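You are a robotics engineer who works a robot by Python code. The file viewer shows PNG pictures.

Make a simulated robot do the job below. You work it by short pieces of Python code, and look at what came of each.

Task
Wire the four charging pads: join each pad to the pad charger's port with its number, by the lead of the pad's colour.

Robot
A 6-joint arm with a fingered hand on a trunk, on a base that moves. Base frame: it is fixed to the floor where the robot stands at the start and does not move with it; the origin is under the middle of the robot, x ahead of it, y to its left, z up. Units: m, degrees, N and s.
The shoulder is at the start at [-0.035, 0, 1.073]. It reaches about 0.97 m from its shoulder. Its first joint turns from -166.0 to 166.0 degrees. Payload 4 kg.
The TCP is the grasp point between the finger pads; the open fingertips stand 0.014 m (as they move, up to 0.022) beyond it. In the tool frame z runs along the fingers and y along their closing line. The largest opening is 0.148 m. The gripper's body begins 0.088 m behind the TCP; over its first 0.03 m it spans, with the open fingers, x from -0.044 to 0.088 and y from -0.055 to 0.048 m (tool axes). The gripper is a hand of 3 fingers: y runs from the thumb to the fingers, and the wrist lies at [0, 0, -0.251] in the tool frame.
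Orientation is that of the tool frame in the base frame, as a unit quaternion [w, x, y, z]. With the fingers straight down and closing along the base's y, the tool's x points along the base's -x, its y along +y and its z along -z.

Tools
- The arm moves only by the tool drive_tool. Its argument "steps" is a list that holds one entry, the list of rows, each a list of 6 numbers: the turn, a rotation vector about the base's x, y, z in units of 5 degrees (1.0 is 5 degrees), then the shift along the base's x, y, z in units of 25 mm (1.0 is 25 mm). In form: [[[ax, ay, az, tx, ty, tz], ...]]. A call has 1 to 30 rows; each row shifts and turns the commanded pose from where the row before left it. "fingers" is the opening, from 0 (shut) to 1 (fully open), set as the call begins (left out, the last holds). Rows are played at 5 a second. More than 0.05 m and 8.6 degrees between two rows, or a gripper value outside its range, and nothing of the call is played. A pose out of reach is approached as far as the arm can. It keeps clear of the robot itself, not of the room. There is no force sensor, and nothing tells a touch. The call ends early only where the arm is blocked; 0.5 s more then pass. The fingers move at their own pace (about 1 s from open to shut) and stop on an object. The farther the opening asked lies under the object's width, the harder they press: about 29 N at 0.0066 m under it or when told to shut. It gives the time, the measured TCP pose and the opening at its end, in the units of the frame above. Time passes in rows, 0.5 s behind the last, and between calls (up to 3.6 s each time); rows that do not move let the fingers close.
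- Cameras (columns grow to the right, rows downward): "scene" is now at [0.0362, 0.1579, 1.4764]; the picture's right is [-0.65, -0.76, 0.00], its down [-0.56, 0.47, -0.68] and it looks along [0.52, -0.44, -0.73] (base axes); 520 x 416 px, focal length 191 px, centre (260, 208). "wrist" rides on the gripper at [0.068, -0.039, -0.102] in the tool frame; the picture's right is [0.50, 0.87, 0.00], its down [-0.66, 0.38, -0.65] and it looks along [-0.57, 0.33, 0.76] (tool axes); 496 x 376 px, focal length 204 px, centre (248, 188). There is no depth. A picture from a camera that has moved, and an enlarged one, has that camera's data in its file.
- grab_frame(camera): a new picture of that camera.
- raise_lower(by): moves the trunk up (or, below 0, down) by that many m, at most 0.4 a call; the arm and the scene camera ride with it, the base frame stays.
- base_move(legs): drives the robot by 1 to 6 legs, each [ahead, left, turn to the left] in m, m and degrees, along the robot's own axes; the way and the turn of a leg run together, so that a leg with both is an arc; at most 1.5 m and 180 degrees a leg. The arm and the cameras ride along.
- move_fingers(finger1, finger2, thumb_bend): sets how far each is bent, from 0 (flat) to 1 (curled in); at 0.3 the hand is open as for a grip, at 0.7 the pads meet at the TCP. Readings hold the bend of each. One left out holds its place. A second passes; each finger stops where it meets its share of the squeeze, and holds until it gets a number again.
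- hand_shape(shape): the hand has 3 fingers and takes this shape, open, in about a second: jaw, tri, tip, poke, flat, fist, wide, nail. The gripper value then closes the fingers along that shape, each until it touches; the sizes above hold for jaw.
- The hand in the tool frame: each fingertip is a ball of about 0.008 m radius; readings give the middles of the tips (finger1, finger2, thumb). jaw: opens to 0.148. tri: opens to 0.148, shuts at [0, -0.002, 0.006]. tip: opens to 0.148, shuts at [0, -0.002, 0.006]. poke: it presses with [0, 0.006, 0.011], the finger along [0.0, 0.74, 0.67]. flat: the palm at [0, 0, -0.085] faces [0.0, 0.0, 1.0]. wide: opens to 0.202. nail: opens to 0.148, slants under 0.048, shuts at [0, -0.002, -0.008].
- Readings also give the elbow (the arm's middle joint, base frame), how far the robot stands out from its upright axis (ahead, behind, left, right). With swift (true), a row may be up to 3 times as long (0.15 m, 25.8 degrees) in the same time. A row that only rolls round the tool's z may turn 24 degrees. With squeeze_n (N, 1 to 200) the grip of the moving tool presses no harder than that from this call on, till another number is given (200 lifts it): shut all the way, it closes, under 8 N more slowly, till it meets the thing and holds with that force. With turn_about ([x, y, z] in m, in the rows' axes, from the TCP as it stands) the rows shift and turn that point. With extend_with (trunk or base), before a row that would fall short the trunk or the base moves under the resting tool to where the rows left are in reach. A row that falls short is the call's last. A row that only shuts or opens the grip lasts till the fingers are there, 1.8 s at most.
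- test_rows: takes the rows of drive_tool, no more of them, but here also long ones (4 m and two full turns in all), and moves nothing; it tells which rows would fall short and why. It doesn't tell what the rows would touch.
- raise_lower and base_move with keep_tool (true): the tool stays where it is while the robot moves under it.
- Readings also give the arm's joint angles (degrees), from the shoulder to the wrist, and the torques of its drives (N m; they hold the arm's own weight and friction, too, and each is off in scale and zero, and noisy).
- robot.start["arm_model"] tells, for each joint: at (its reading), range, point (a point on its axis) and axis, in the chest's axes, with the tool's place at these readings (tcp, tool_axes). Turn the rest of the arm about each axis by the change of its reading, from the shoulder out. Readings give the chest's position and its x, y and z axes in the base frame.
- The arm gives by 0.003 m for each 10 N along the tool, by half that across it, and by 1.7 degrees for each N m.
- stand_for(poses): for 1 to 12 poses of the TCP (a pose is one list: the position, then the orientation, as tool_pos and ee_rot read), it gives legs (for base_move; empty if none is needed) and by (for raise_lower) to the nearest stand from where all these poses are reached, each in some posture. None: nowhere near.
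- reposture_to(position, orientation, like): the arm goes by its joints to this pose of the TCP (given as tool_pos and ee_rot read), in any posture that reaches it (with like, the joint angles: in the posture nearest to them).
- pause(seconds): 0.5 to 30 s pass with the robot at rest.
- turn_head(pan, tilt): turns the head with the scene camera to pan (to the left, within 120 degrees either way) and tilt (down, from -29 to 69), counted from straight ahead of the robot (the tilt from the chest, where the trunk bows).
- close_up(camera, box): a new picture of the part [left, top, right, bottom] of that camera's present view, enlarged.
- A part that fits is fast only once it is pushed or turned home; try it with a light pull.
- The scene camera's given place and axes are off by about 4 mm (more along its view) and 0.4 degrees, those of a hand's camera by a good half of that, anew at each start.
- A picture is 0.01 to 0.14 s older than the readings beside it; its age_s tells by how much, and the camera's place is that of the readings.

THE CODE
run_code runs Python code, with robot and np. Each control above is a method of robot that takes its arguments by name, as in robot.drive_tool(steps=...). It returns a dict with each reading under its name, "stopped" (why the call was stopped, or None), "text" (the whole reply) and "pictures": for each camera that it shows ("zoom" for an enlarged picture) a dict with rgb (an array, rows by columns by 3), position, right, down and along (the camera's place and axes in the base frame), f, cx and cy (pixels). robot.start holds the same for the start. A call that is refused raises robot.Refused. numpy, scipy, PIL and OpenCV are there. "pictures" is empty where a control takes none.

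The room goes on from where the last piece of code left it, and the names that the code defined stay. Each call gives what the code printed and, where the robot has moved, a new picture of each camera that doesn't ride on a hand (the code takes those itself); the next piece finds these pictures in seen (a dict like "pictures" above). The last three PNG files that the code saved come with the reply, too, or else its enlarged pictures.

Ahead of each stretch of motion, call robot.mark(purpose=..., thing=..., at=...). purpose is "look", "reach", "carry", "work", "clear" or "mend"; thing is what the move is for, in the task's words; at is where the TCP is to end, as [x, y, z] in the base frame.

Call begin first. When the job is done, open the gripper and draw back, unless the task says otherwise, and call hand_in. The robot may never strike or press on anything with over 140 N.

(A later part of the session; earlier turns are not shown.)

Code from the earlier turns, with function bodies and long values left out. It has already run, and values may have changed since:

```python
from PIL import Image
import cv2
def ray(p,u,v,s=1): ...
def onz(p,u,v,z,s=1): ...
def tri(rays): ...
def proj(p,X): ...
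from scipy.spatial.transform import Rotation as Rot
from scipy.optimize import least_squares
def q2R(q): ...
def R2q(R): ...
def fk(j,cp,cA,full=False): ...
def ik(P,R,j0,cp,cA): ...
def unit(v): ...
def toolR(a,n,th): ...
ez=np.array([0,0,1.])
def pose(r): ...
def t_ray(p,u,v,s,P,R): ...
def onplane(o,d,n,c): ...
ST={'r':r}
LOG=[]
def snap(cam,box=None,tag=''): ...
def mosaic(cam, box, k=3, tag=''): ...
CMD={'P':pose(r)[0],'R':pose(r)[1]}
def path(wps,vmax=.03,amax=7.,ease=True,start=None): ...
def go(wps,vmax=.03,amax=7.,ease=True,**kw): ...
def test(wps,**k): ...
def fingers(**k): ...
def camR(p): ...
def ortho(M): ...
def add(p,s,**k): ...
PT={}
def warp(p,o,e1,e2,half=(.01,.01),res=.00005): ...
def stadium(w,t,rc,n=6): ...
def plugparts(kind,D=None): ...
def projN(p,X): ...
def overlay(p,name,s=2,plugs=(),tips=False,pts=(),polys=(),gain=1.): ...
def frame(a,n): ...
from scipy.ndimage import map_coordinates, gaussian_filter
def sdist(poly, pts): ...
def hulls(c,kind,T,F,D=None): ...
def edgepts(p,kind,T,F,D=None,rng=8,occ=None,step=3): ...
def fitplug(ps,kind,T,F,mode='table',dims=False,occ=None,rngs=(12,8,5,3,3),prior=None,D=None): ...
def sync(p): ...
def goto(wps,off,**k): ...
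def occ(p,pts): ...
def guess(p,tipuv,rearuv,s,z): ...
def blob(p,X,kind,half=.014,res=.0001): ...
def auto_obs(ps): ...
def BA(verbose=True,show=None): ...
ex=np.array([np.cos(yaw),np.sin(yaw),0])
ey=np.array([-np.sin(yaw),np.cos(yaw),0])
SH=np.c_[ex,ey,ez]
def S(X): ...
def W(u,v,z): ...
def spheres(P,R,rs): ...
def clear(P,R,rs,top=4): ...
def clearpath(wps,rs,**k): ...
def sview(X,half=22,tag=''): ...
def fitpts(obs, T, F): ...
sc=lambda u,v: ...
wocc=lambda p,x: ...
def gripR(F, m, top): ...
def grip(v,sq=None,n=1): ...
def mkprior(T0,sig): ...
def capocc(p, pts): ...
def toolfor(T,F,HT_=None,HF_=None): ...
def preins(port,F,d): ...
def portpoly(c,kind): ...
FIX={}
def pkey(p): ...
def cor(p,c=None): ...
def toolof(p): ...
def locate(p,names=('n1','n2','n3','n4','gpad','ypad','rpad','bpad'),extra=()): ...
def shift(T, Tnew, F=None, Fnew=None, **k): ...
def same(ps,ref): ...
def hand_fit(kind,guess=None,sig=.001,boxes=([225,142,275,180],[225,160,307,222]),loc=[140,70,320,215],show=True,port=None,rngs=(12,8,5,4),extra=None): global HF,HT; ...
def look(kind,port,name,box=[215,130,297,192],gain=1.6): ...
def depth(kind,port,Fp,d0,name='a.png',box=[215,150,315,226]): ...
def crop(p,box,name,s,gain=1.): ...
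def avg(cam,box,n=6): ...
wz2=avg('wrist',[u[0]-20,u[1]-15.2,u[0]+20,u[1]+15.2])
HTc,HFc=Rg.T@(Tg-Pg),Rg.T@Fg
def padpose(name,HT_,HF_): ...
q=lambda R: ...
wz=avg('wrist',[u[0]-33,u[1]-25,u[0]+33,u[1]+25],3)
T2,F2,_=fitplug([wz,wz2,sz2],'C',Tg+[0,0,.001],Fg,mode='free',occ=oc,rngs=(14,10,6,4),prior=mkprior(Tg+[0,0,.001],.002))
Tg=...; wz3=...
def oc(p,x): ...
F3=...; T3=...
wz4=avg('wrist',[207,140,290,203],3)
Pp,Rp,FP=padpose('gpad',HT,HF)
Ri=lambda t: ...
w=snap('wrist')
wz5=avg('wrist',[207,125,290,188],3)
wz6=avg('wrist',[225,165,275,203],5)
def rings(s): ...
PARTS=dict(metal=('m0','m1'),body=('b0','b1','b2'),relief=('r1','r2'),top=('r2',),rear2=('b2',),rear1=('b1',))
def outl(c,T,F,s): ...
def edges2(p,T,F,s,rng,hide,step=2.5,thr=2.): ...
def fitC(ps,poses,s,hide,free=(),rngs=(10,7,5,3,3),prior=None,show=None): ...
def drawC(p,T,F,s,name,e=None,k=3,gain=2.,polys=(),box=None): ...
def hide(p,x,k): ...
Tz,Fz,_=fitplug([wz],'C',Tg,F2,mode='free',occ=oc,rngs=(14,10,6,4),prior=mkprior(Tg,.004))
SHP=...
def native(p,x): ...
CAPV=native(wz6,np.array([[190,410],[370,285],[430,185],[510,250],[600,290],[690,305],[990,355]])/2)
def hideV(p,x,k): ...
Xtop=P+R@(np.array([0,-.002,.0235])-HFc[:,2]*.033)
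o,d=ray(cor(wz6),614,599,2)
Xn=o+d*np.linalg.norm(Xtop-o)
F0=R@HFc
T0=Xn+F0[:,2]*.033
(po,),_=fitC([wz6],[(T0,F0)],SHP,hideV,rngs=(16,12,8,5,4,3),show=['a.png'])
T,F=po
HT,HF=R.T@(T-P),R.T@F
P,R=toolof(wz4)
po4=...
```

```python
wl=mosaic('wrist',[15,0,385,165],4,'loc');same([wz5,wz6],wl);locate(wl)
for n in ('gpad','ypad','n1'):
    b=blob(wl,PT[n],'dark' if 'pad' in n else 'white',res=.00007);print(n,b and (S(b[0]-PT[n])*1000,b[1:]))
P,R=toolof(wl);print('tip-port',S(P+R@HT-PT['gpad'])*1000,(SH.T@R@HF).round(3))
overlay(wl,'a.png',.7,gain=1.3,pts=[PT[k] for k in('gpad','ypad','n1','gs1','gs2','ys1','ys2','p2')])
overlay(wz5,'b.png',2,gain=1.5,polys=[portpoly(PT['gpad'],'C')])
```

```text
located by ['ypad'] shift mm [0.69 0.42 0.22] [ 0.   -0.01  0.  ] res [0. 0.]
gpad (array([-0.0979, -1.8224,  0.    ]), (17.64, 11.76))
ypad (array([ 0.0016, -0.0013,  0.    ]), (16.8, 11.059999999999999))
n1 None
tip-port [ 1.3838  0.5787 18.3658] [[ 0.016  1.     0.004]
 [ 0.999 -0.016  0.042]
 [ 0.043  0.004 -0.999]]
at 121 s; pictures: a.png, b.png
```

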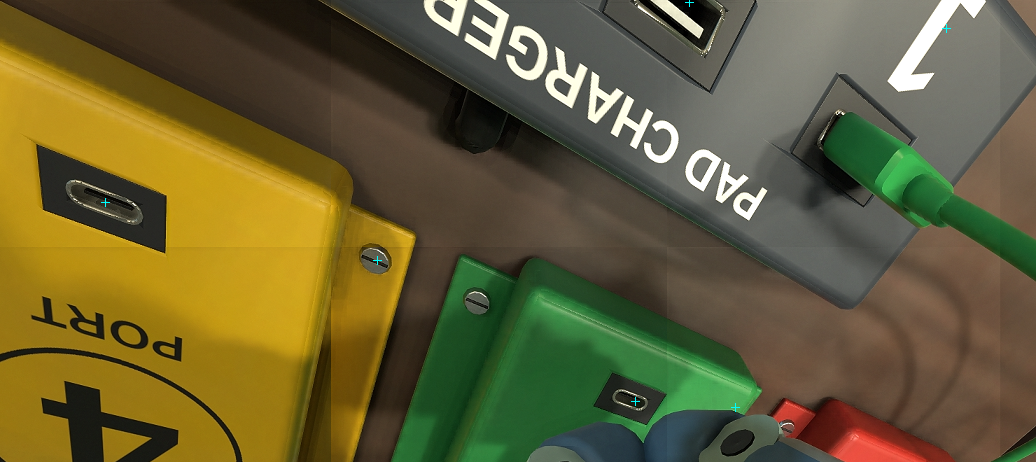

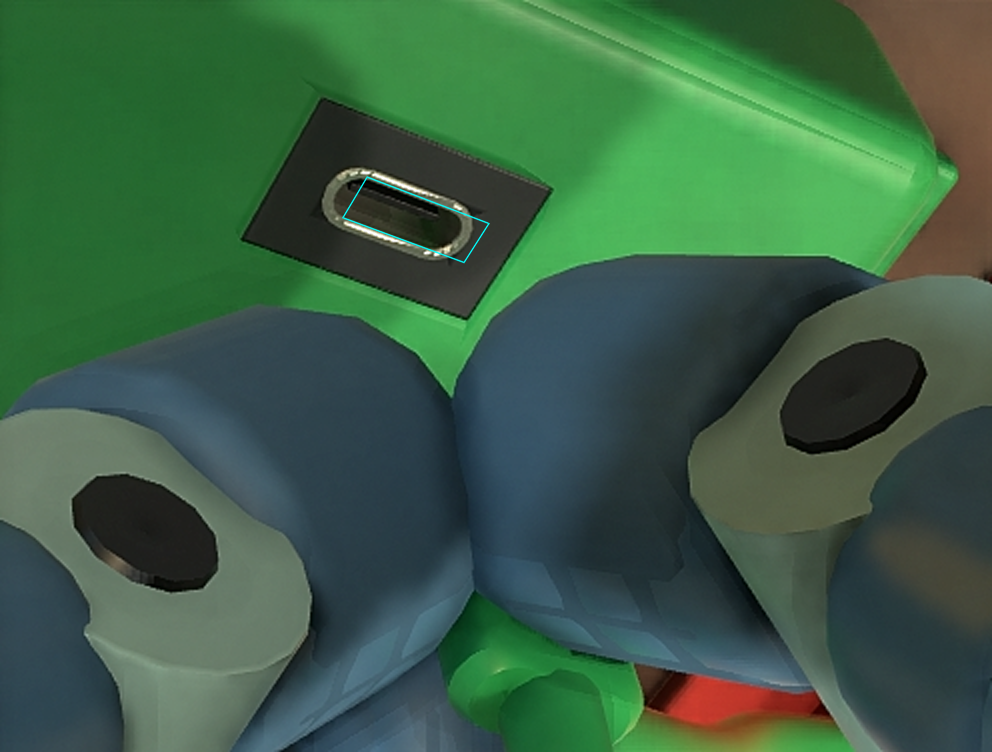

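```python
def plate(p,X,half=(.0085,.0055),res=.00005):
    # corners of a dark rectangular plate, found on its plane; returns picture points of the corners and the size
    im=warp(p,X,ey,ex,(.014,.011),res).astype(np.float32);v=gaussian_filter(np.sqrt(im.max(2)),2);ny,nx=v.shape;c=np.zeros(2);h=np.array(half)
    for rng in (.0025,.0008):
        L={}
        for ax in (0,1):
            for sg in (1,-1):
                t=np.linspace(-.7,.7,25)*h[1-ax]+c[1-ax];s_=np.arange(-rng,rng,res/2)+c[ax]+sg*h[ax]
                A,B=np.meshgrid(s_,t);xy=(A,B) if ax==0 else (B,A)
                val=map_coordinates(v,[xy[1]/res+ny/2-.5,xy[0]/res+nx/2-.5],order=1,mode='nearest');g=sg*np.gradient(val,axis=1)
                e=s_[g.argmax(1)];k=np.abs(e-np.median(e))<.0004;L[ax,sg]=np.polyfit(t[k],e[k],1)
        C=[]
        for a,b in((1,1),(1,-1),(-1,-1),(-1,1)):
            (m1,c1),(m2,c2)=L[0,a],L[1,b];x=(m1*c2+c1)/(1-m1*m2);C.append([x,m2*x+c2])
        C=np.array(C);c=C.mean(0);h=np.abs(C-c).mean(0)
    print('plate off (v,u) mm',(c*1000).round(2),'size',(h*2000).round(2))
    return projN(cor(p),X+C[:,:1]*ey+C[:,1:]*ex),h
def plateobs(p,n,**k):
    uv,h=plate(p,PT[n],**k);return [(n,PT[n]+ey*a*.0085+ex*b*.0055,u) for (a,b),u in zip(((1,1),(1,-1),(-1,-1),(-1,1)),uv)]
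ob=plateobs(wl,'gpad')+plateobs(wl,'ypad')
locate(wl,names=(),extra=ob);plate(wl,PT['gpad']);plate(wl,PT['ypad']);plate(wz5,PT['gpad'])
P,R=toolof(wl);print('tip-port',S(P+R@HT-PT['gpad'])*1000,(SH.T@R@HF).round(3))
overlay(wl,'a.png',.7,gain=1.3,pts=[PT[k] for k in('gpad','ypad','n1','gs1','gs2','ys1','ys2','p2','p1')],polys=[portpoly(PT['p2'],'A'),portpoly(PT['p1'],'A')])
overlay(wz5,'b.png',2,gain=1.5,polys=[portpoly(PT['gpad'],'C')])
```

```text
plate off (v,u) mm [-1.48  0.08] size [16.71 10.92]
plate off (v,u) mm [0.02 0.03] size [16.7  10.98]
located by ['gpad', 'gpad', 'gpad', 'gpad', 'ypad', 'ypad', 'ypad', 'ypad'] shift mm [-0.26  1.03  2.04] [-0.01  0.02  0.02] res [ 0.05 -0.01  0.12 -0.16 -0.17  0.22 -0.   -0.04  0.03 -0.08  0.08  0.08
 -0.03  0.13 -0.07 -0.14]
plate off (v,u) mm [0.   0.01] size [16.94 11.07]
plate off (v,u) mm [-0.    0.01] size [16.94 11.14]
plate off (v,u) mm [ 0.17 -0.01] size [16.93 11.1 ]
tip-port [ 0.3796  1.1796 20.1366] [[ 0.016  1.     0.004]
 [ 0.999 -0.016  0.042]
 [ 0.042  0.003 -0.999]]
at 121 s; pictures: a.png, b.png
```

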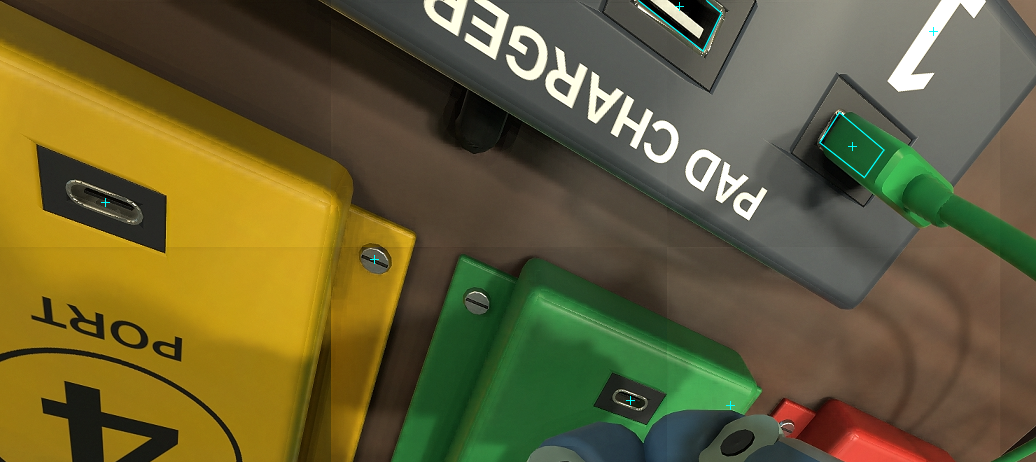

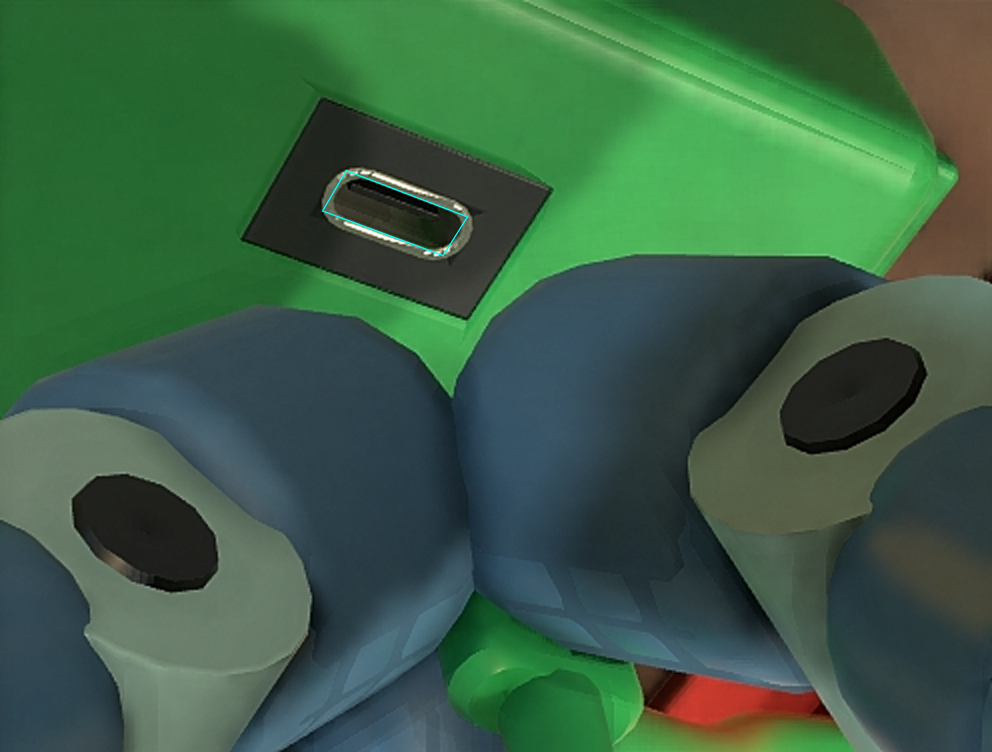

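```python
def track(pref,p,patches,res=.0001,verbose=True):
    ob=[]
    FIX.pop(pkey(p),None)
    for it in range(2):
        ob=[];info=[]
        for n,X,half in patches:
            A=warp(pref,X,ey,ex,half,res);m=.004 if it==0 else .0012;B=warp(p,X,ey,ex,(half[0]+m,half[1]+m),res)
            if (A.max(2)==0).mean()>.02 or (B.max(2)==0).mean()>.25: continue
            fl=lambda im:(lambda v:gaussian_filter(v,1.2)-gaussian_filter(v,6))(np.sqrt(im.astype(np.float32).mean(2))).astype(np.float32)
            a,b=fl(A)[6:-6,6:-6],fl(B)[6:-6,6:-6];C=cv2.matchTemplate(b,a,cv2.TM_CCOEFF_NORMED);i,j=np.unravel_index(C.argmax(),C.shape)
            if C[i,j]<.6 or min(i,j)==0 or i==C.shape[0]-1 or j==C.shape[1]-1: info.append((n,round(float(C[i,j]),2),'no'));continue
            pk=lambda l,c,r_:.5*(l-r_)/(l-2*c+r_)
            dj=j+pk(*C[i,j-1:j+2])-(C.shape[1]-1)/2;di=i+pk(*C[i-1:i+2,j])-(C.shape[0]-1)/2
            ob.append((n,X,proj(cor(p),X+ey*dj*res+ex*di*res)));info.append((n,round(float(C[i,j]),2)))
        locate(p,names=(),extra=ob)
    if verbose: print(info)
    return ob
WREF=wl
g2=onz(cor(wl),477,301,.8054,.7);tP=onz(cor(wl),715,180,.8364,.7);tC=onz(cor(wl),600,105,.8364,.7);tY=onz(cor(wl),108,328,.8242,.7);print(S(g2),S(tP),S(tC),S(tY))
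PATCH=[('ypad',PT['ypad'],(.010,.007)),('ys1',PT['ys1'],(.0045,.0045)),('g2',g2,(.0045,.0045)),('PAD',tP,(.009,.004)),('CHAR',tC,(.009,.004)),('PORT',tY,(.011,.0045))]
T,F=P+R@HT,R@HF
robot.mark(purpose='work',thing='green lead, small plug into the green pad',at=[float(x) for x in P+PT['gpad']-T-ez*.007])
r=shift(T,PT['gpad']+ez*.0022,F,FP,vmax=.007)
def measC(port,patches,name='a.png',box=[0,0,385,175],fit=True):
    global HT,HF,wl,wzc
    for i in range(2): snap('wrist',[225,165,275,203]);LOG.pop()
    wzc=avg('wrist',[225,165,275,203],4);wl=mosaic('wrist',box,4,'loc');same([wzc],wl);track(WREF,wl,patches);P,R=toolof(wl)
    if fit:
        (po,),_=fitC([wzc],[(P+R@HT,R@HF)],SHP,hideV,rngs=(10,7,5,4,3),show=[name]);HT,HF=R.T@(po[0]-P),R.T@po[1]
    T,F=P+R@HT,R@HF;tp=np.array([HF.T@(t-HT) for t in wl['tips']])*1000
    print('HT',(HT*1000).round(2),'tip-port',(S(T-port)*1000).round(2),'F',(SH.T@F).round(3).tolist(),'\nfingertips in the plug frame',tp.round(1).tolist())
    return T,F,P,R
T,F,P,R=measC(PT['gpad'],PATCH)
overlay(wl,'b.png',.7,gain=1.3,pts=[p_[1] for p_ in PATCH],polys=[portpoly(PT['gpad'],'C')],plugs=[('C',T,F)])
```

```text
[ 0.7551 -0.1673  0.8054] [ 0.7005 -0.1402  0.8364] [ 0.7005 -0.1646  0.8364] [ 0.7823 -0.2336  0.8242]
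rows 3 t 122.2 pos [ 0.7319 -0.2306  0.8467] err mm [-0.9  1.1  0.8] deg [-0.2   0.23  0.1 ] j [20.1, 33.3, 0.0, 50.9, 15.7, 85.7, -104.7] tq [2.28, -22.17, 0.08, -7.46, 0.15, -0.11, -0.05] bend [0.69, 0.69, 0.69] tips [[0.0075, 0.0031, 0.0065], [-0.0092, 0.0027, 0.0067], [0.0005, -0.0072, 0.0051]]
located by ['ypad', 'ys1', 'g2', 'PAD', 'CHAR', 'PORT'] shift mm [-0.76 -0.04  1.14] [-0.05  0.09 -0.  ] res [-0.03  0.05  0.04 -0.05  0.01 -0.09  0.01  0.03 -0.01  0.04 -0.01  0.  ]
located by ['ypad', 'ys1', 'g2', 'PAD', 'CHAR', 'PORT'] shift mm [-0.75 -0.05  1.15] [-0.04  0.1  -0.  ] res [-0.05  0.04 -0.   -0.06  0.02 -0.07  0.01  0.03  0.    0.04  0.02  0.  ]
[('ypad', 0.97), ('ys1', 0.95), ('g2', 0.97), ('PAD', 0.99), ('CHAR', 1.0), ('PORT', 1.0)]
med res 0.35 n 344 {}
HT [-0.86  0.78 21.1 ] tip-port [-0.86 -0.12  2.58] F [[-0.007, 1.0, -0.003], [1.0, 0.007, 0.004], [0.004, -0.003, -1.0]] 
fingertips in the plug frame [[-0.6, -8.3, -14.8], [-0.8, 8.4, -14.5], [-10.9, -1.2, -14.2]]
at 122 s; pictures: scene, a.png, b.png
```

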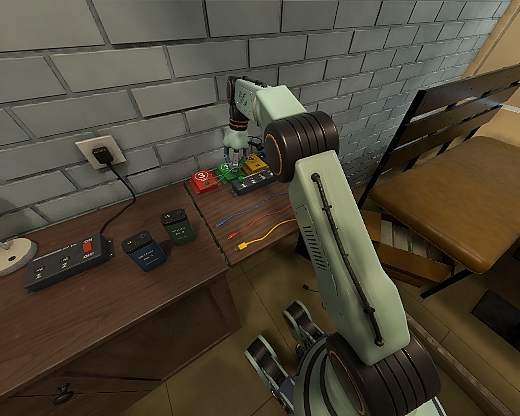

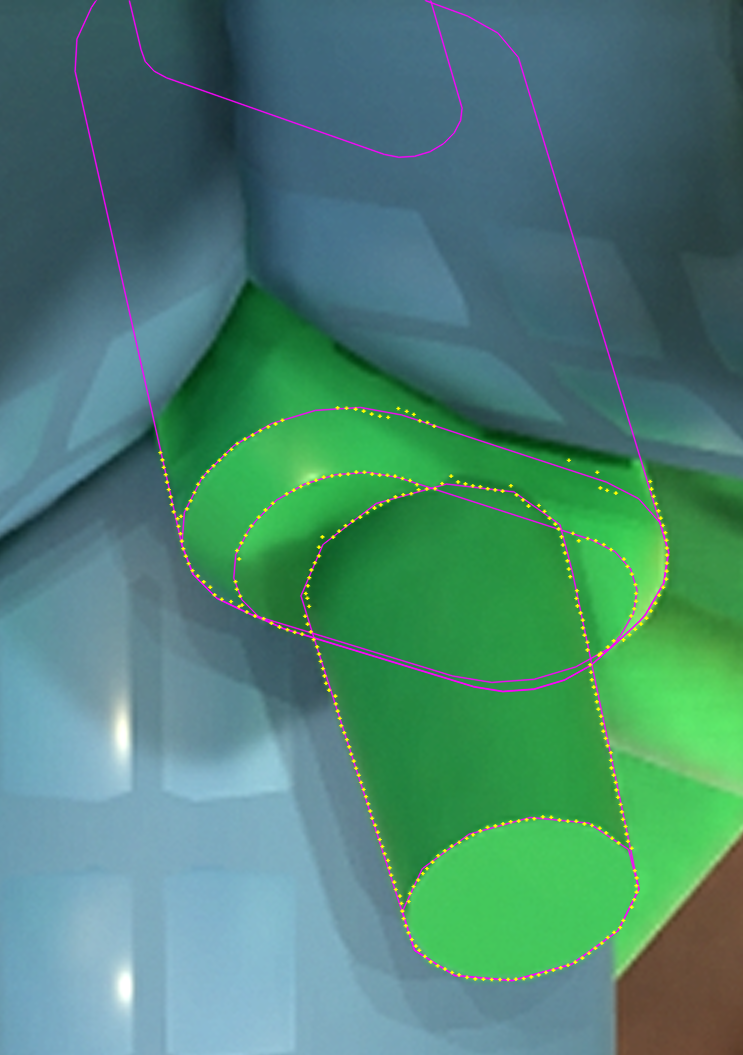

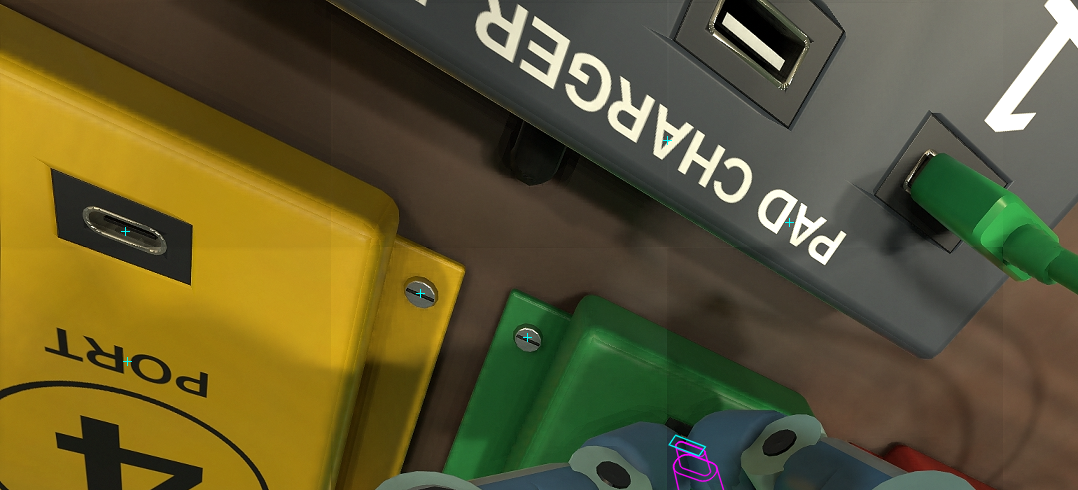

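```python
def steps(ds,**k):
    r=robot.drive_tool(steps=[[[0,0,0]+[float(x) for x in np.array(d)/.025] for d in ds]],**k);ST['r']=r;CMD['P']=CMD['P']+np.sum(ds,0)
    print(r['stopped'],'t',r['t'],r['tool_pos'],'tq',r['joint torques'],'tips',r['fingertips']);return r
e=PT['gpad']-T;e[2]=0
steps([e-ez*.0012,-ez*.0012,-ez*.0022])
T,F,P,R=measC(PT['gpad'],PATCH)
```

```text
None t 123.0 [0.7329, -0.2297, 0.8427] tq [2.14, -20.29, 0.06, -6.05, 0.1, 0.01, 0.0] tips [[0.0075, 0.0031, 0.0065], [-0.0092, 0.0027, 0.0067], [0.0005, -0.0072, 0.0051]]
located by ['ypad', 'ys1', 'g2', 'PAD', 'CHAR', 'PORT'] shift mm [-0.7   0.71  1.39] [-0.03  0.11 -0.03] res [-0.03  0.06  0.03 -0.07  0.02 -0.08  0.02  0.04 -0.01  0.04 -0.01 -0.01]
located by ['ypad', 'ys1', 'g2', 'PAD', 'CHAR', 'PORT'] shift mm [-0.69  0.68  1.41] [-0.02  0.11 -0.03] res [-0.06  0.04  0.01 -0.07  0.03 -0.07  0.02  0.04 -0.    0.04  0.03 -0.01]
[('ypad', 0.95), ('ys1', 0.95), ('g2', 0.97), ('PAD', 0.99), ('CHAR', 1.0), ('PORT', 1.0)]
med res 0.38 n 342 {}
HT [-1.34  1.14 20.68] tip-port [ 0.08  0.53 -1.35] F [[-0.002, 1.0, 0.025], [1.0, 0.001, 0.022], [0.022, 0.025, -0.999]] 
fingertips in the plug frame [[-0.6, -8.4, -14.6], [-0.7, 8.3, -13.8], [-10.9, -1.2, -14.0]]
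at 123 s; pictures: scene, a.png
```

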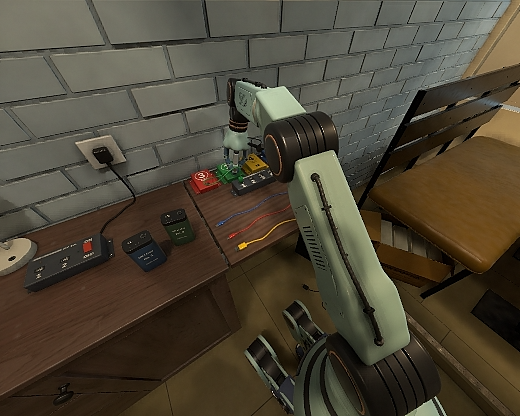

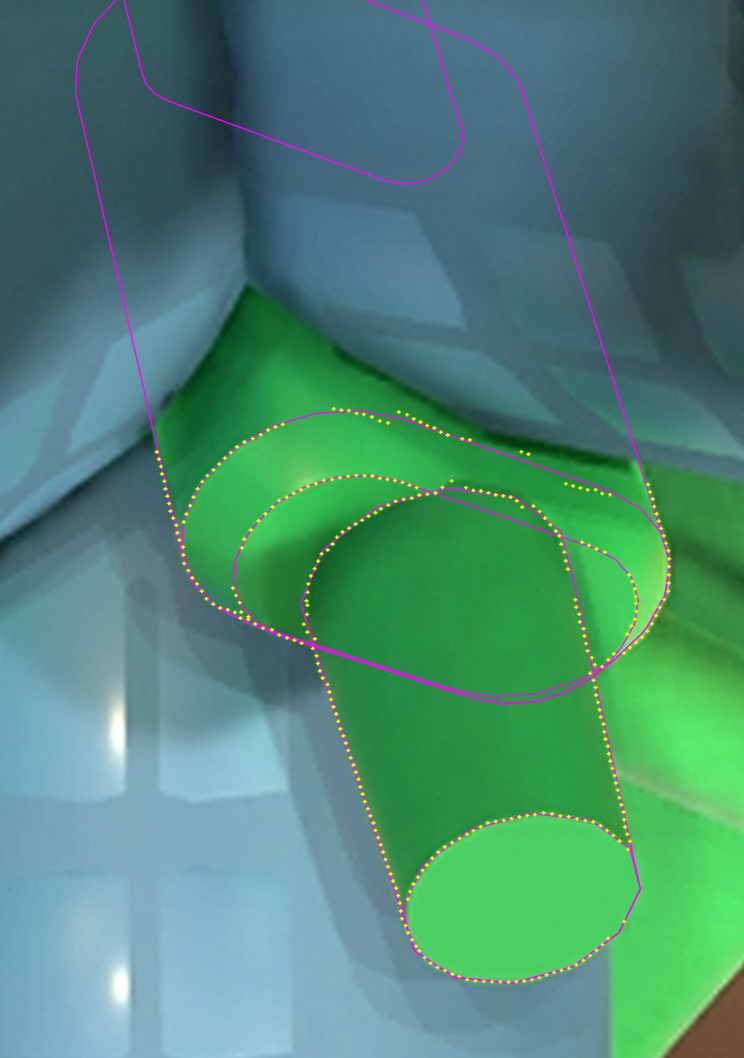

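```python
steps([ex*.0004+ey*.0003,-ez*.002,-ez*.002],fingers=0,squeeze_n=12)
T,F,P,R=measC(PT['gpad'],PATCH)
```

```text
None t 123.9 [0.7333, -0.2313, 0.8409] tq [1.6, -17.78, 0.36, -4.76, 0.09, -0.06, -0.05] tips [[0.0076, 0.0017, 0.0064], [-0.0081, 0.0037, 0.006], [0.0003, -0.0068, 0.0041]]
located by ['ypad', 'ys1', 'g2', 'PAD', 'CHAR', 'PORT'] shift mm [ 0.39 -0.38  1.38] [-0.05  0.07 -0.04] res [-0.01  0.06  0.03 -0.06  0.02 -0.07  0.    0.03 -0.    0.04 -0.03 -0.01]
located by ['ypad', 'ys1', 'g2', 'PAD', 'CHAR', 'PORT'] shift mm [ 0.4  -0.41  1.4 ] [-0.04  0.08 -0.03] res [-0.04  0.04  0.   -0.06  0.02 -0.06  0.    0.03  0.01  0.04  0.01  0.  ]
[('ypad', 0.96), ('ys1', 0.95), ('g2', 0.97), ('PAD', 0.99), ('CHAR', 0.99), ('PORT', 1.0)]
med res 0.63 n 261 {}
HT [-4.08  4.47 18.  ] tip-port [ 3.15  3.07 -0.03] F [[-0.052, 0.978, 0.201], [0.979, 0.01, 0.202], [0.195, 0.208, -0.958]] 
fingertips in the plug frame [[-2.3, -9.1, -13.8], [-0.9, 6.4, -10.9], [-11.1, -1.7, -14.6]]
at 124 s; pictures: scene, a.png
```

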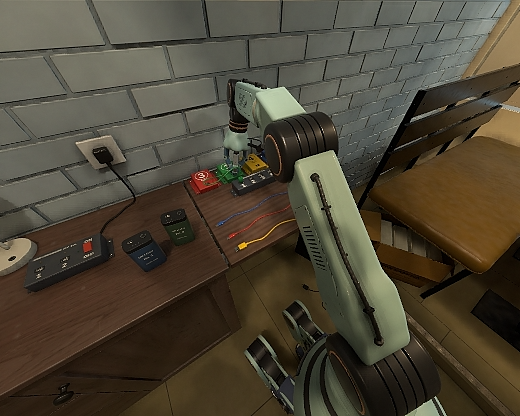

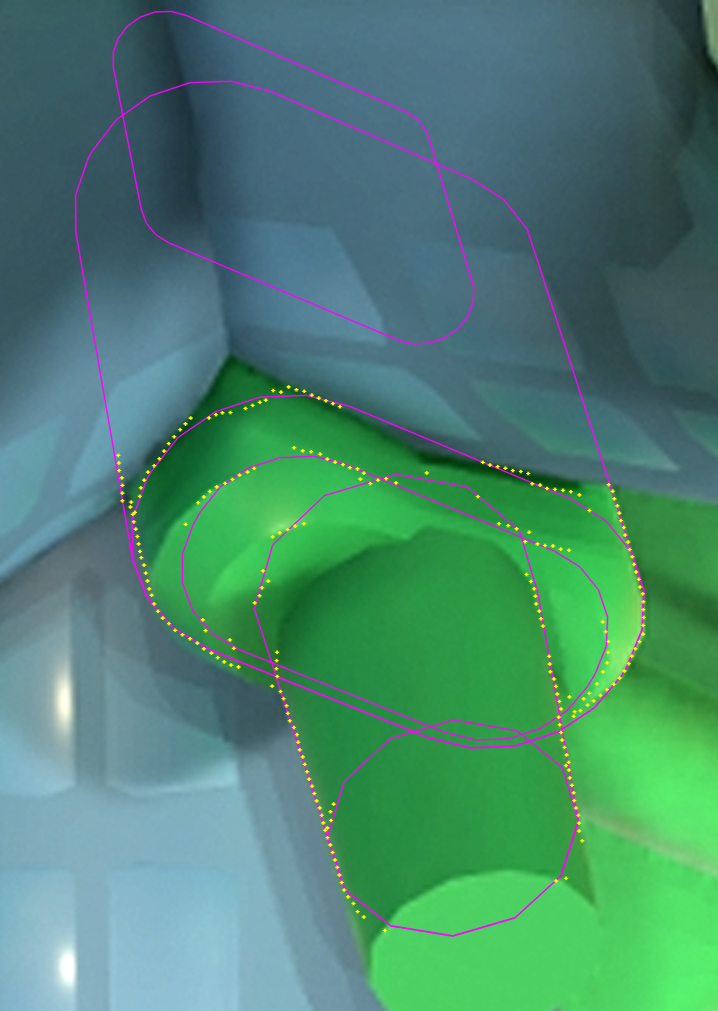

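```python
HT,HF=np.array([-1.34,1.14,20.68])*1e-3,R.T@FP
def refitC(T0,F0,p,show='a.png',search=6):
    # coarse search along the plug's axis and sideways by edge strength, then the fine fit
    img=gaussian_filter(np.sqrt(p['rgb'].astype(float)*255),(1.5,1.5,0));G=np.sqrt(sum(np.gradient(img,axis=k)**2 for k in (0,1)).sum(-1))
    H=outl(cor(p),T0,F0,SHP);h=H['top'];pts=np.concatenate([a+(b-a)*np.linspace(0,1,6,endpoint=False)[:,None] for a,b in zip(h,np.roll(h,-1,0))])
    best=(-1,)
    for dx in range(-40,41,2):
        for dy in range(-60,61,2):
            v=np.minimum(map_coordinates(G,[pts[:,1]+dy-.5,pts[:,0]+dx-.5],order=1),3).mean()
            if v>best[0]: best=(v,dx,dy)
    c=cor(p);X=T0-F0[:,2]*SHP['L3']*1e-3;side=unit(np.cross(F0[:,2],X-c['position']))
    J=np.c_[(projN(c,X+F0[:,2]*1e-3)-projN(c,X)),(projN(c,X+side*1e-3)-projN(c,X))];d=np.linalg.solve(J,best[1:]);print('coarse',best,d.round(2))
    (po,),_=fitC([p],[(T0+(F0[:,2]*d[0]+side*d[1])*1e-3,F0)],SHP,hideV,rngs=(8,6,5,4,3),show=[show]);return po
def measC(port,patches,name='a.png',box=[0,0,385,175],fit=True):
    global HT,HF,wl,wzc
    B=[222,166,282,211.5]
    for i in range(2): snap('wrist',B);LOG.pop()
    wzc=avg('wrist',B,4);wl=mosaic('wrist',box,4,'loc');same([wzc],wl);track(WREF,wl,patches,verbose=False);P,R=toolof(wl)
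    if fit:
        po=refitC(P+R@HT,R@HF,wzc,name);HT,HF=R.T@(po[0]-P),R.T@po[1]
    T,F=P+R@HT,R@HF;tp=np.array([HF.T@(t-HT) for t in wl['tips']])*1000
    print('HT',(HT*1000).round(2),'tip-port',(S(T-port)*1000).round(2),'F',(SH.T@F).round(3).tolist(),'\nfingertips in the plug frame',tp.round(1).tolist(),'fingertips over the port',np.array([(P+R@t-port)[2]*1000 for t in wl['tips']]).round(1))
    return T,F,P,R
CAPV[:,1]+=1.5
T,F,P,R=measC(PT['gpad'],PATCH);overlay(wzc,'b.png',2,gain=2.)
```

```text
located by ['ypad', 'ys1', 'g2', 'PAD', 'CHAR', 'PORT'] shift mm [ 0.39 -0.38  1.38] [-0.05  0.07 -0.04] res [-0.01  0.06  0.03 -0.06  0.02 -0.07  0.    0.03  0.    0.04 -0.03 -0.01]
located by ['ypad', 'ys1', 'g2', 'PAD', 'CHAR', 'PORT'] shift mm [ 0.4  -0.41  1.4 ] [-0.04  0.08 -0.03] res [-0.04  0.04  0.   -0.06  0.02 -0.06  0.    0.03  0.01  0.04  0.01 -0.  ]
coarse (np.float64(2.5444123476731715), -2, 6) [-0.49  0.25]
med res 0.28 n 280 {}
HT [-0.89  1.72 19.57] tip-port [-0.    0.62 -2.08] F [[-0.008, 1.0, 0.003], [0.999, 0.008, 0.033], [0.033, 0.003, -0.999]] 
fingertips in the plug frame [[-2.2, -8.3, -13.1], [-0.2, 7.3, -13.6], [-10.9, -1.0, -13.9]] fingertips over the port [10.9 11.6 11.4]
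at 124 s; pictures: a.png, b.png
```

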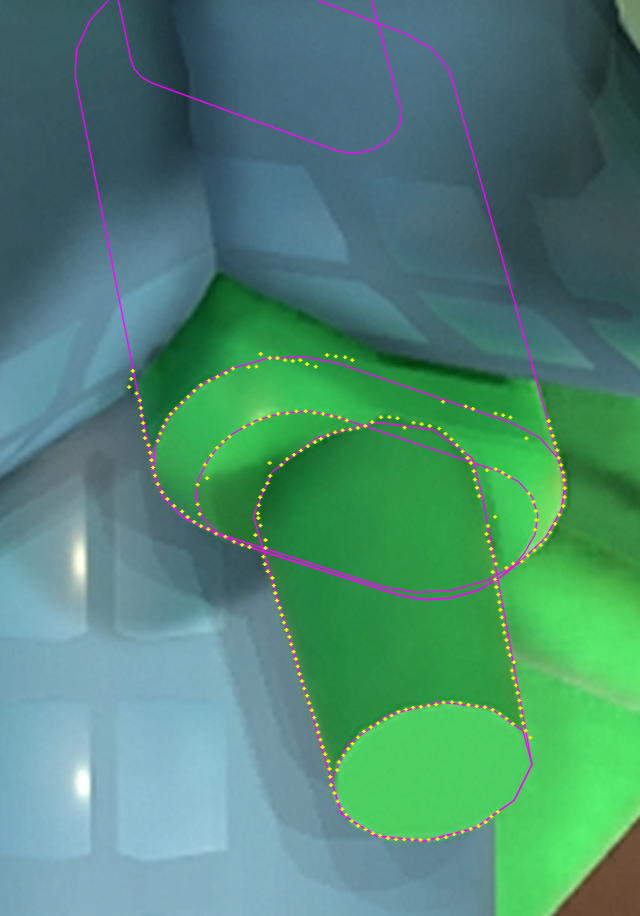

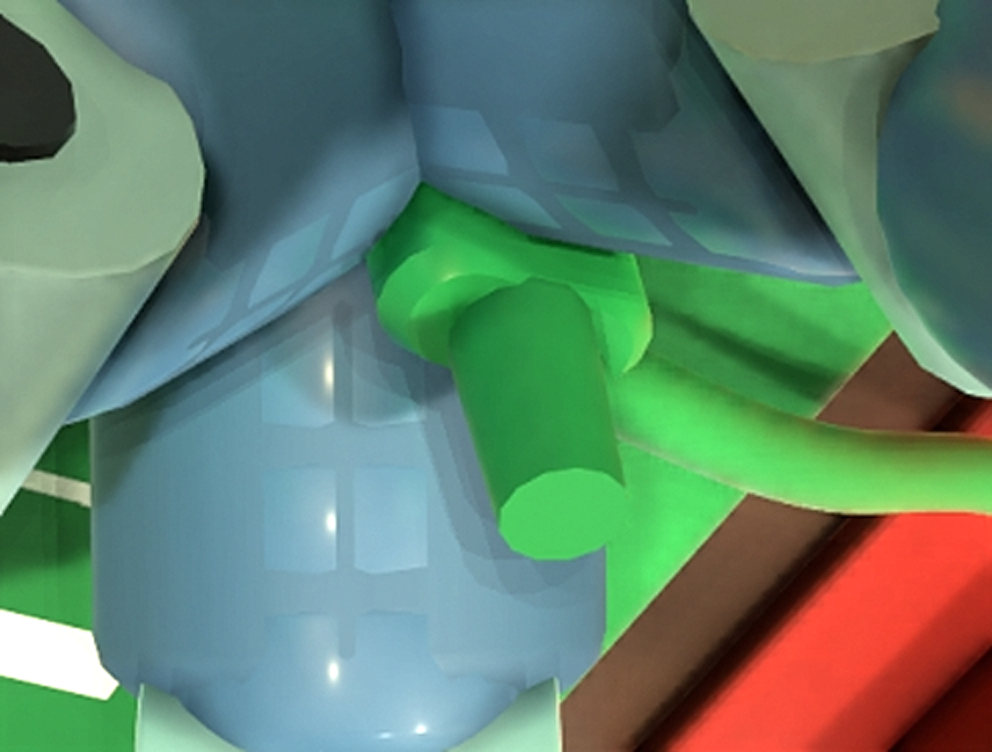

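```python
steps([ey*.0005-ez*.001,-ez*.0015,-ez*.0015],fingers=0,squeeze_n=15)
T,F,P,R=measC(PT['gpad'],PATCH)
```

```text
None t 124.7 [0.7324, -0.231, 0.8388] tq [0.52, -14.52, 0.06, -3.78, 0.23, -0.18, -0.04] tips [[0.0076, 0.0017, 0.0064], [-0.0077, 0.0025, 0.0047], [0.0003, -0.0068, 0.0041]]
located by ['ypad', 'ys1', 'g2', 'PAD', 'CHAR', 'PORT'] shift mm [-0.72 -0.54  0.8 ] [-0.04  0.13 -0.03] res [-0.05  0.06  0.01 -0.09  0.03 -0.08  0.02  0.05 -0.01  0.05  0.02 -0.01]
located by ['ypad', 'ys1', 'g2', 'PAD', 'CHAR', 'PORT'] shift mm [-0.72 -0.55  0.81] [-0.03  0.13 -0.03] res [-0.07  0.05  0.01 -0.08  0.03 -0.07  0.02  0.05 -0.01  0.05  0.04 -0.01]
coarse (np.float64(2.5678182559688727), 4, 10) [-1.   -0.11]
med res 0.38 n 307 {}
HT [-0.54  2.16 18.84] tip-port [ 0.06  0.68 -3.55] F [[-0.012, 1.0, -0.008], [0.999, 0.012, 0.034], [0.034, -0.007, -0.999]] 
fingertips in the plug frame [[-2.5, -8.2, -12.2], [-1.9, 7.1, -14.0], [-11.2, -0.8, -13.1]] fingertips over the port [ 8.6 10.4  9.2]
at 125 s; pictures: scene, a.png
```

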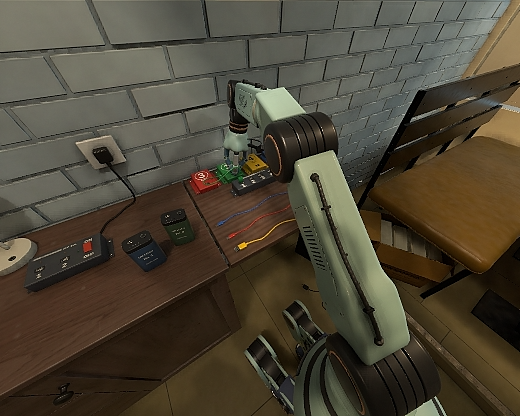

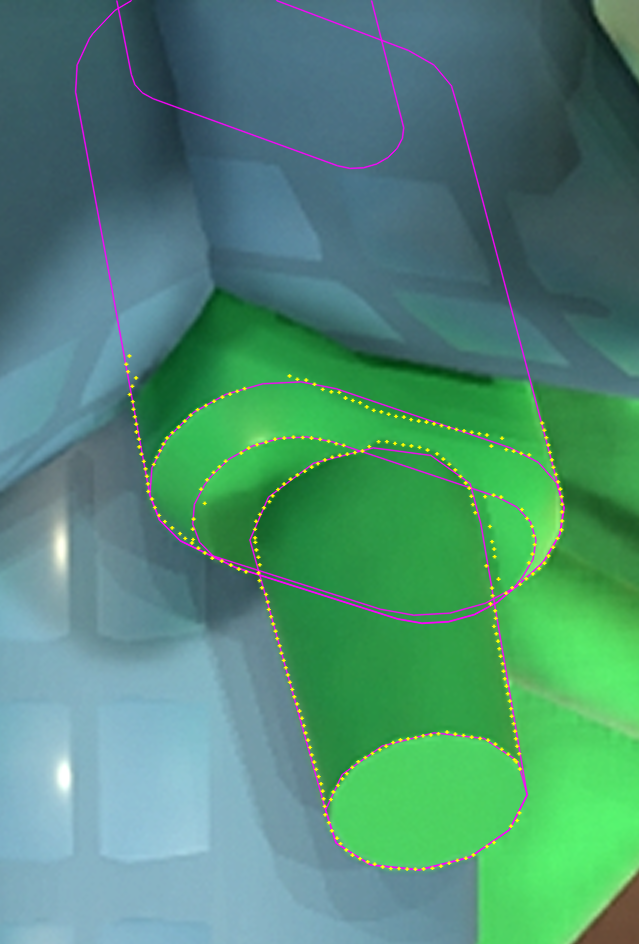

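```python
steps([-ez*.0018,-ez*.0017])
T,F,P,R=measC(PT['gpad'],PATCH)
```

```text
None t 125.3 [0.7338, -0.2314, 0.8363] tq [-0.38, -13.29, 0.13, -2.24, 0.24, 0.19, -0.03] tips [[0.0069, 0.0019, 0.0057], [-0.0077, 0.0025, 0.0047], [0.0003, -0.005, 0.0043]]
located by ['ypad', 'ys1', 'g2', 'PAD', 'CHAR', 'PORT'] shift mm [-1.27 -0.52  0.4 ] [-0.03  0.1  -0.  ] res [-0.05  0.04  0.04 -0.06  0.02 -0.06  0.    0.03 -0.01  0.03  0.02 -0.  ]
located by ['ypad', 'ys1', 'g2', 'PAD', 'CHAR', 'PORT'] shift mm [-1.27 -0.52  0.4 ] [-0.03  0.1   0.  ] res [-0.05  0.04  0.01 -0.07  0.02 -0.05  0.01  0.03 -0.    0.03  0.03  0.  ]
coarse (np.float64(2.6969091002892744), 0, 10) [-0.9   0.15]
med res 0.29 n 307 {}
HT [-0.75  2.81 17.79] tip-port [-0.07  0.55 -4.09] F [[-0.001, 1.0, -0.002], [0.998, 0.001, 0.059], [0.059, -0.002, -0.998]] 
fingertips in the plug frame [[-2.7, -7.6, -11.9], [-1.9, 7.0, -12.9], [-9.6, -0.9, -12.3]] fingertips over the port [7.6 8.7 7.6]
at 125 s; pictures: scene, a.png
```

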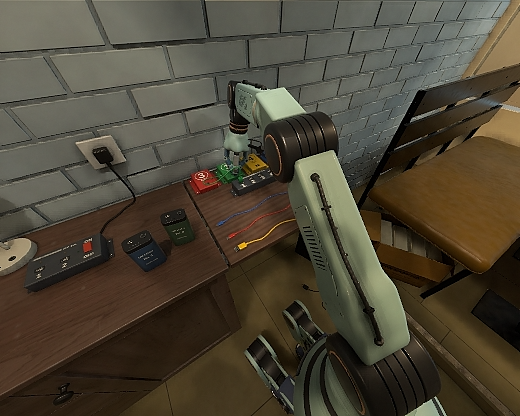

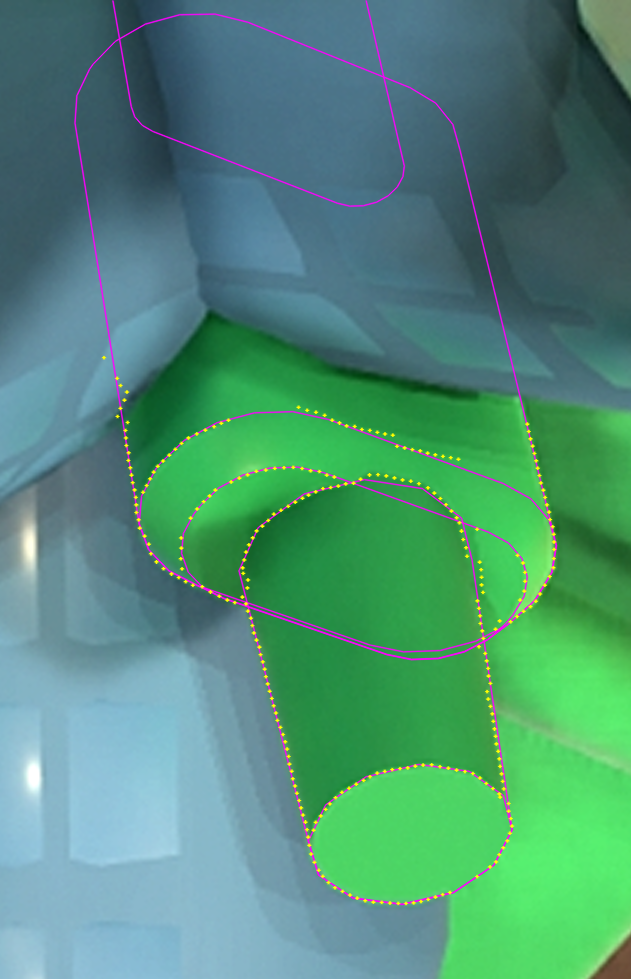

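```python
offz=np.array([0,0,0.])
steps([ez*.003,ez*.003])
T,F,P,R=measC(PT['gpad'],PATCH)
Tin=PT['gpad']+ez*(T-PT['gpad'])[2]
Rn=gripR(FP,4,-ey);Pn=Tin+ez*.0188-Rn@[-.0005,.003,.006];off=sync(wl);print(S(Pn-P)*1000,clear(Pn,Rn,[.015]*3))
r=goto([(Pn,Rn)],off,vmax=.004,amax=3,fingers=.085)
HT,HF=Rn.T@(Tin-Pn),Rn.T@FP
CAPV[:,1]-=1.5
T,F,P,R=measC(PT['gpad'],PATCH,fit=False)
wq=avg('wrist',[207,145,290,208],3);same([wq],wl)
(po,),_=fitC([wq],[(Tin,FP)],SHP,lambda p,x,k:capocc(p,x)|(k=='metal'),rngs=(10,7,5,4,3));print('free plug',S(po[0]-PT['gpad'])*1000,(SH.T@po[1]).round(3))
overlay(wq,'b.png',2,[('C',)+po],gain=1.8,polys=[portpoly(PT['gpad'],'C')])
```

```text
None t 126.0 [0.7325, -0.2308, 0.8377] tq [0.89, -18.45, 0.33, -5.75, 0.36, -0.1, 0.04] tips [[0.0081, 0.0014, 0.0062], [-0.0081, 0.0013, 0.0065], [0.0003, -0.005, 0.0043]]
located by ['ypad', 'ys1', 'g2', 'PAD', 'CHAR', 'PORT'] shift mm [-0.76  0.67  1.38] [-0.    0.07 -0.06] res [-0.01  0.04  0.05 -0.04  0.01 -0.05  0.01  0.04 -0.01  0.02 -0.03 -0.02]
located by ['ypad', 'ys1', 'g2', 'PAD', 'CHAR', 'PORT'] shift mm [-0.75  0.64  1.39] [ 0.01  0.07 -0.06] res [-0.05  0.02  0.05 -0.03  0.01 -0.04  0.    0.04 -0.    0.03  0.01 -0.01]
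coarse (np.float64(2.8670876120822624), 8, -6) [ 0.4  -0.62]
med res 0.35 n 315 {}
HT [-0.6   2.71 18.69] tip-port [-0.01  0.6  -4.19] F [[-0.007, 1.0, -0.012], [1.0, 0.007, 0.03], [0.031, -0.012, -0.999]] 
fingertips in the plug frame [[-3.4, -8.7, -12.1], [-3.3, 7.5, -11.8], [-10.0, -0.8, -12.9]] fingertips over the port [7.9 7.5 8.5]
[-0.1199  2.2541  6.7549] [(np.float64(5.6), 'tip2', 'gpad'), (np.float64(7.2), 'tip0', 'gpad'), (np.float64(7.2), 'tip1', 'gpad'), (np.float64(12.2), 'cap2', 'gpad')]
rows 3 t 127.1 pos [ 0.7332 -0.2272  0.8435] err mm [-1.2  1.6  1. ] deg [-0.21  0.13 -0.24] j [16.9, 31.6, 0.0, 53.7, 8.3, 82.0, -99.7] tq [1.8, -21.29, 0.36, -7.8, 0.06, 0.0, 0.03] bend [0.67, 0.67, 0.67] tips [[0.0124, 0.0047, 0.0055], [-0.0131, 0.0046, 0.0052], [-0.0001, -0.0105, 0.0044]]
located by ['ypad', 'ys1', 'g2', 'PAD', 'CHAR', 'PORT'] shift mm [-1.15  0.6   1.07] [ 0.    0.07 -0.02] res [-0.07  0.03  0.09 -0.03  0.08 -0.04 -0.04  0.02 -0.02  0.04 -0.01 -0.01]
located by ['ypad', 'ys1', 'g2', 'PAD', 'CHAR', 'PORT'] shift mm [-1.14  0.59  1.08] [ 0.    0.08 -0.02] res [-0.08  0.01  0.05 -0.04  0.08 -0.03 -0.03  0.02 -0.01  0.04  0.03 -0.  ]
HT [-0.5   1.69 24.75] tip-port [ 0.04  1.82 -4.89] F [[0.005, 1.0, -0.001], [1.0, -0.005, 0.004], [0.004, -0.001, -1.0]] 
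fingertips in the plug frame [[1.7, -12.9, -19.4], [1.5, 12.6, -19.7], [-13.6, -0.4, -19.5]] fingertips over the port [14.5 14.8 14.5]
med res 0.26 n 230 {}
free plug [ 0.2568  0.6559 -4.2601] [[ 0.002  1.    -0.016]
 [ 1.    -0.002 -0.007]
 [-0.007 -0.016 -1.   ]]
at 127 s; pictures: scene, a.png, b.png
```

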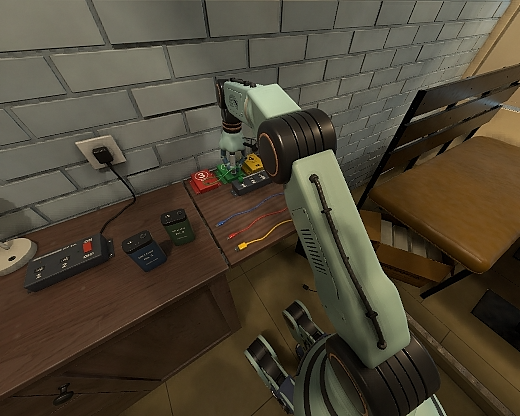

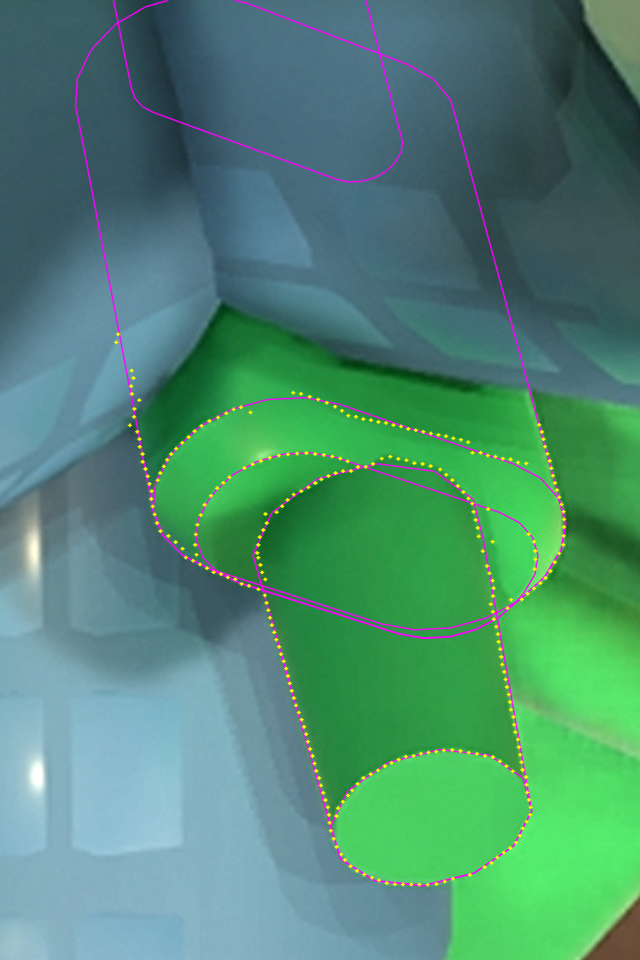

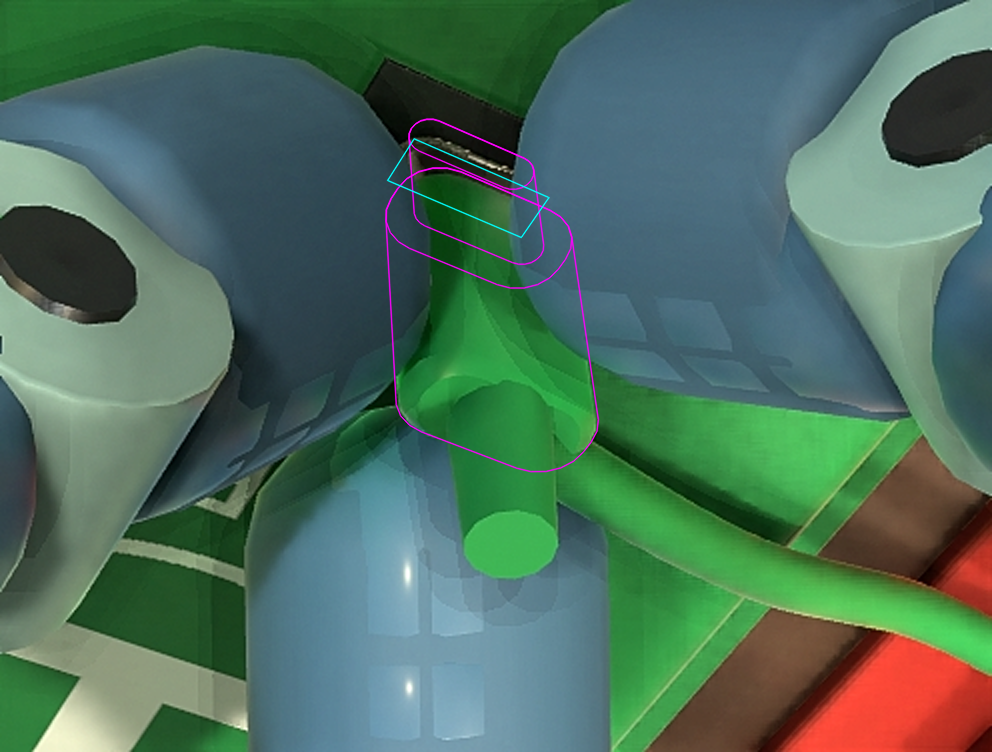

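```python
HT,HF=R.T@(po[0]-P),R.T@po[1]
steps([-ey*.0005,[0,0,0],-ez*.002,-ez*.0025,-ez*.0025,-ez*.002],fingers=0,squeeze_n=24)
T,F,P,R=measC(PT['gpad'],PATCH)
```

```text
None t 129.1 [0.7338, -0.231, 0.8366] tq [-2.78, -17.07, 0.44, -4.21, 1.63, 0.11, 0.04] tips [[0.0067, -0.0015, 0.0038], [-0.0073, -0.0007, 0.0037], [-0.0001, -0.0027, 0.0017]]
located by ['ypad', 'ys1', 'g2', 'PAD', 'CHAR', 'PORT'] shift mm [ 0.97  1.81 -0.02] [ 0.03  0.09 -0.09] res [-0.08  0.01  0.07 -0.03  0.06 -0.04 -0.03  0.05 -0.02  0.05  0.02 -0.03]
located by ['ypad', 'ys1', 'g2', 'PAD', 'CHAR', 'PORT'] shift mm [ 0.98  1.81 -0.02] [ 0.03  0.09 -0.09] res [-0.08  0.01  0.05 -0.05  0.07 -0.03 -0.03  0.05 -0.02  0.05  0.02 -0.02]
coarse (np.float64(2.582706668404236), 8, -48) [ 4.8  -0.91]
med res 0.63 n 63 {}
HT [-7.95 -1.74 31.53] tip-port [  7.4   -4.69 -17.98] F [[0.147, 0.977, 0.153], [0.982, -0.125, -0.142], [-0.119, 0.171, -0.978]] 
fingertips in the plug frame [[-7.1, -9.4, -29.1], [-4.3, 4.2, -27.2], [-7.7, -2.3, -29.8]] fingertips over the port [ 9.7  9.9 11.7]
at 129 s; pictures: scene, a.png
```

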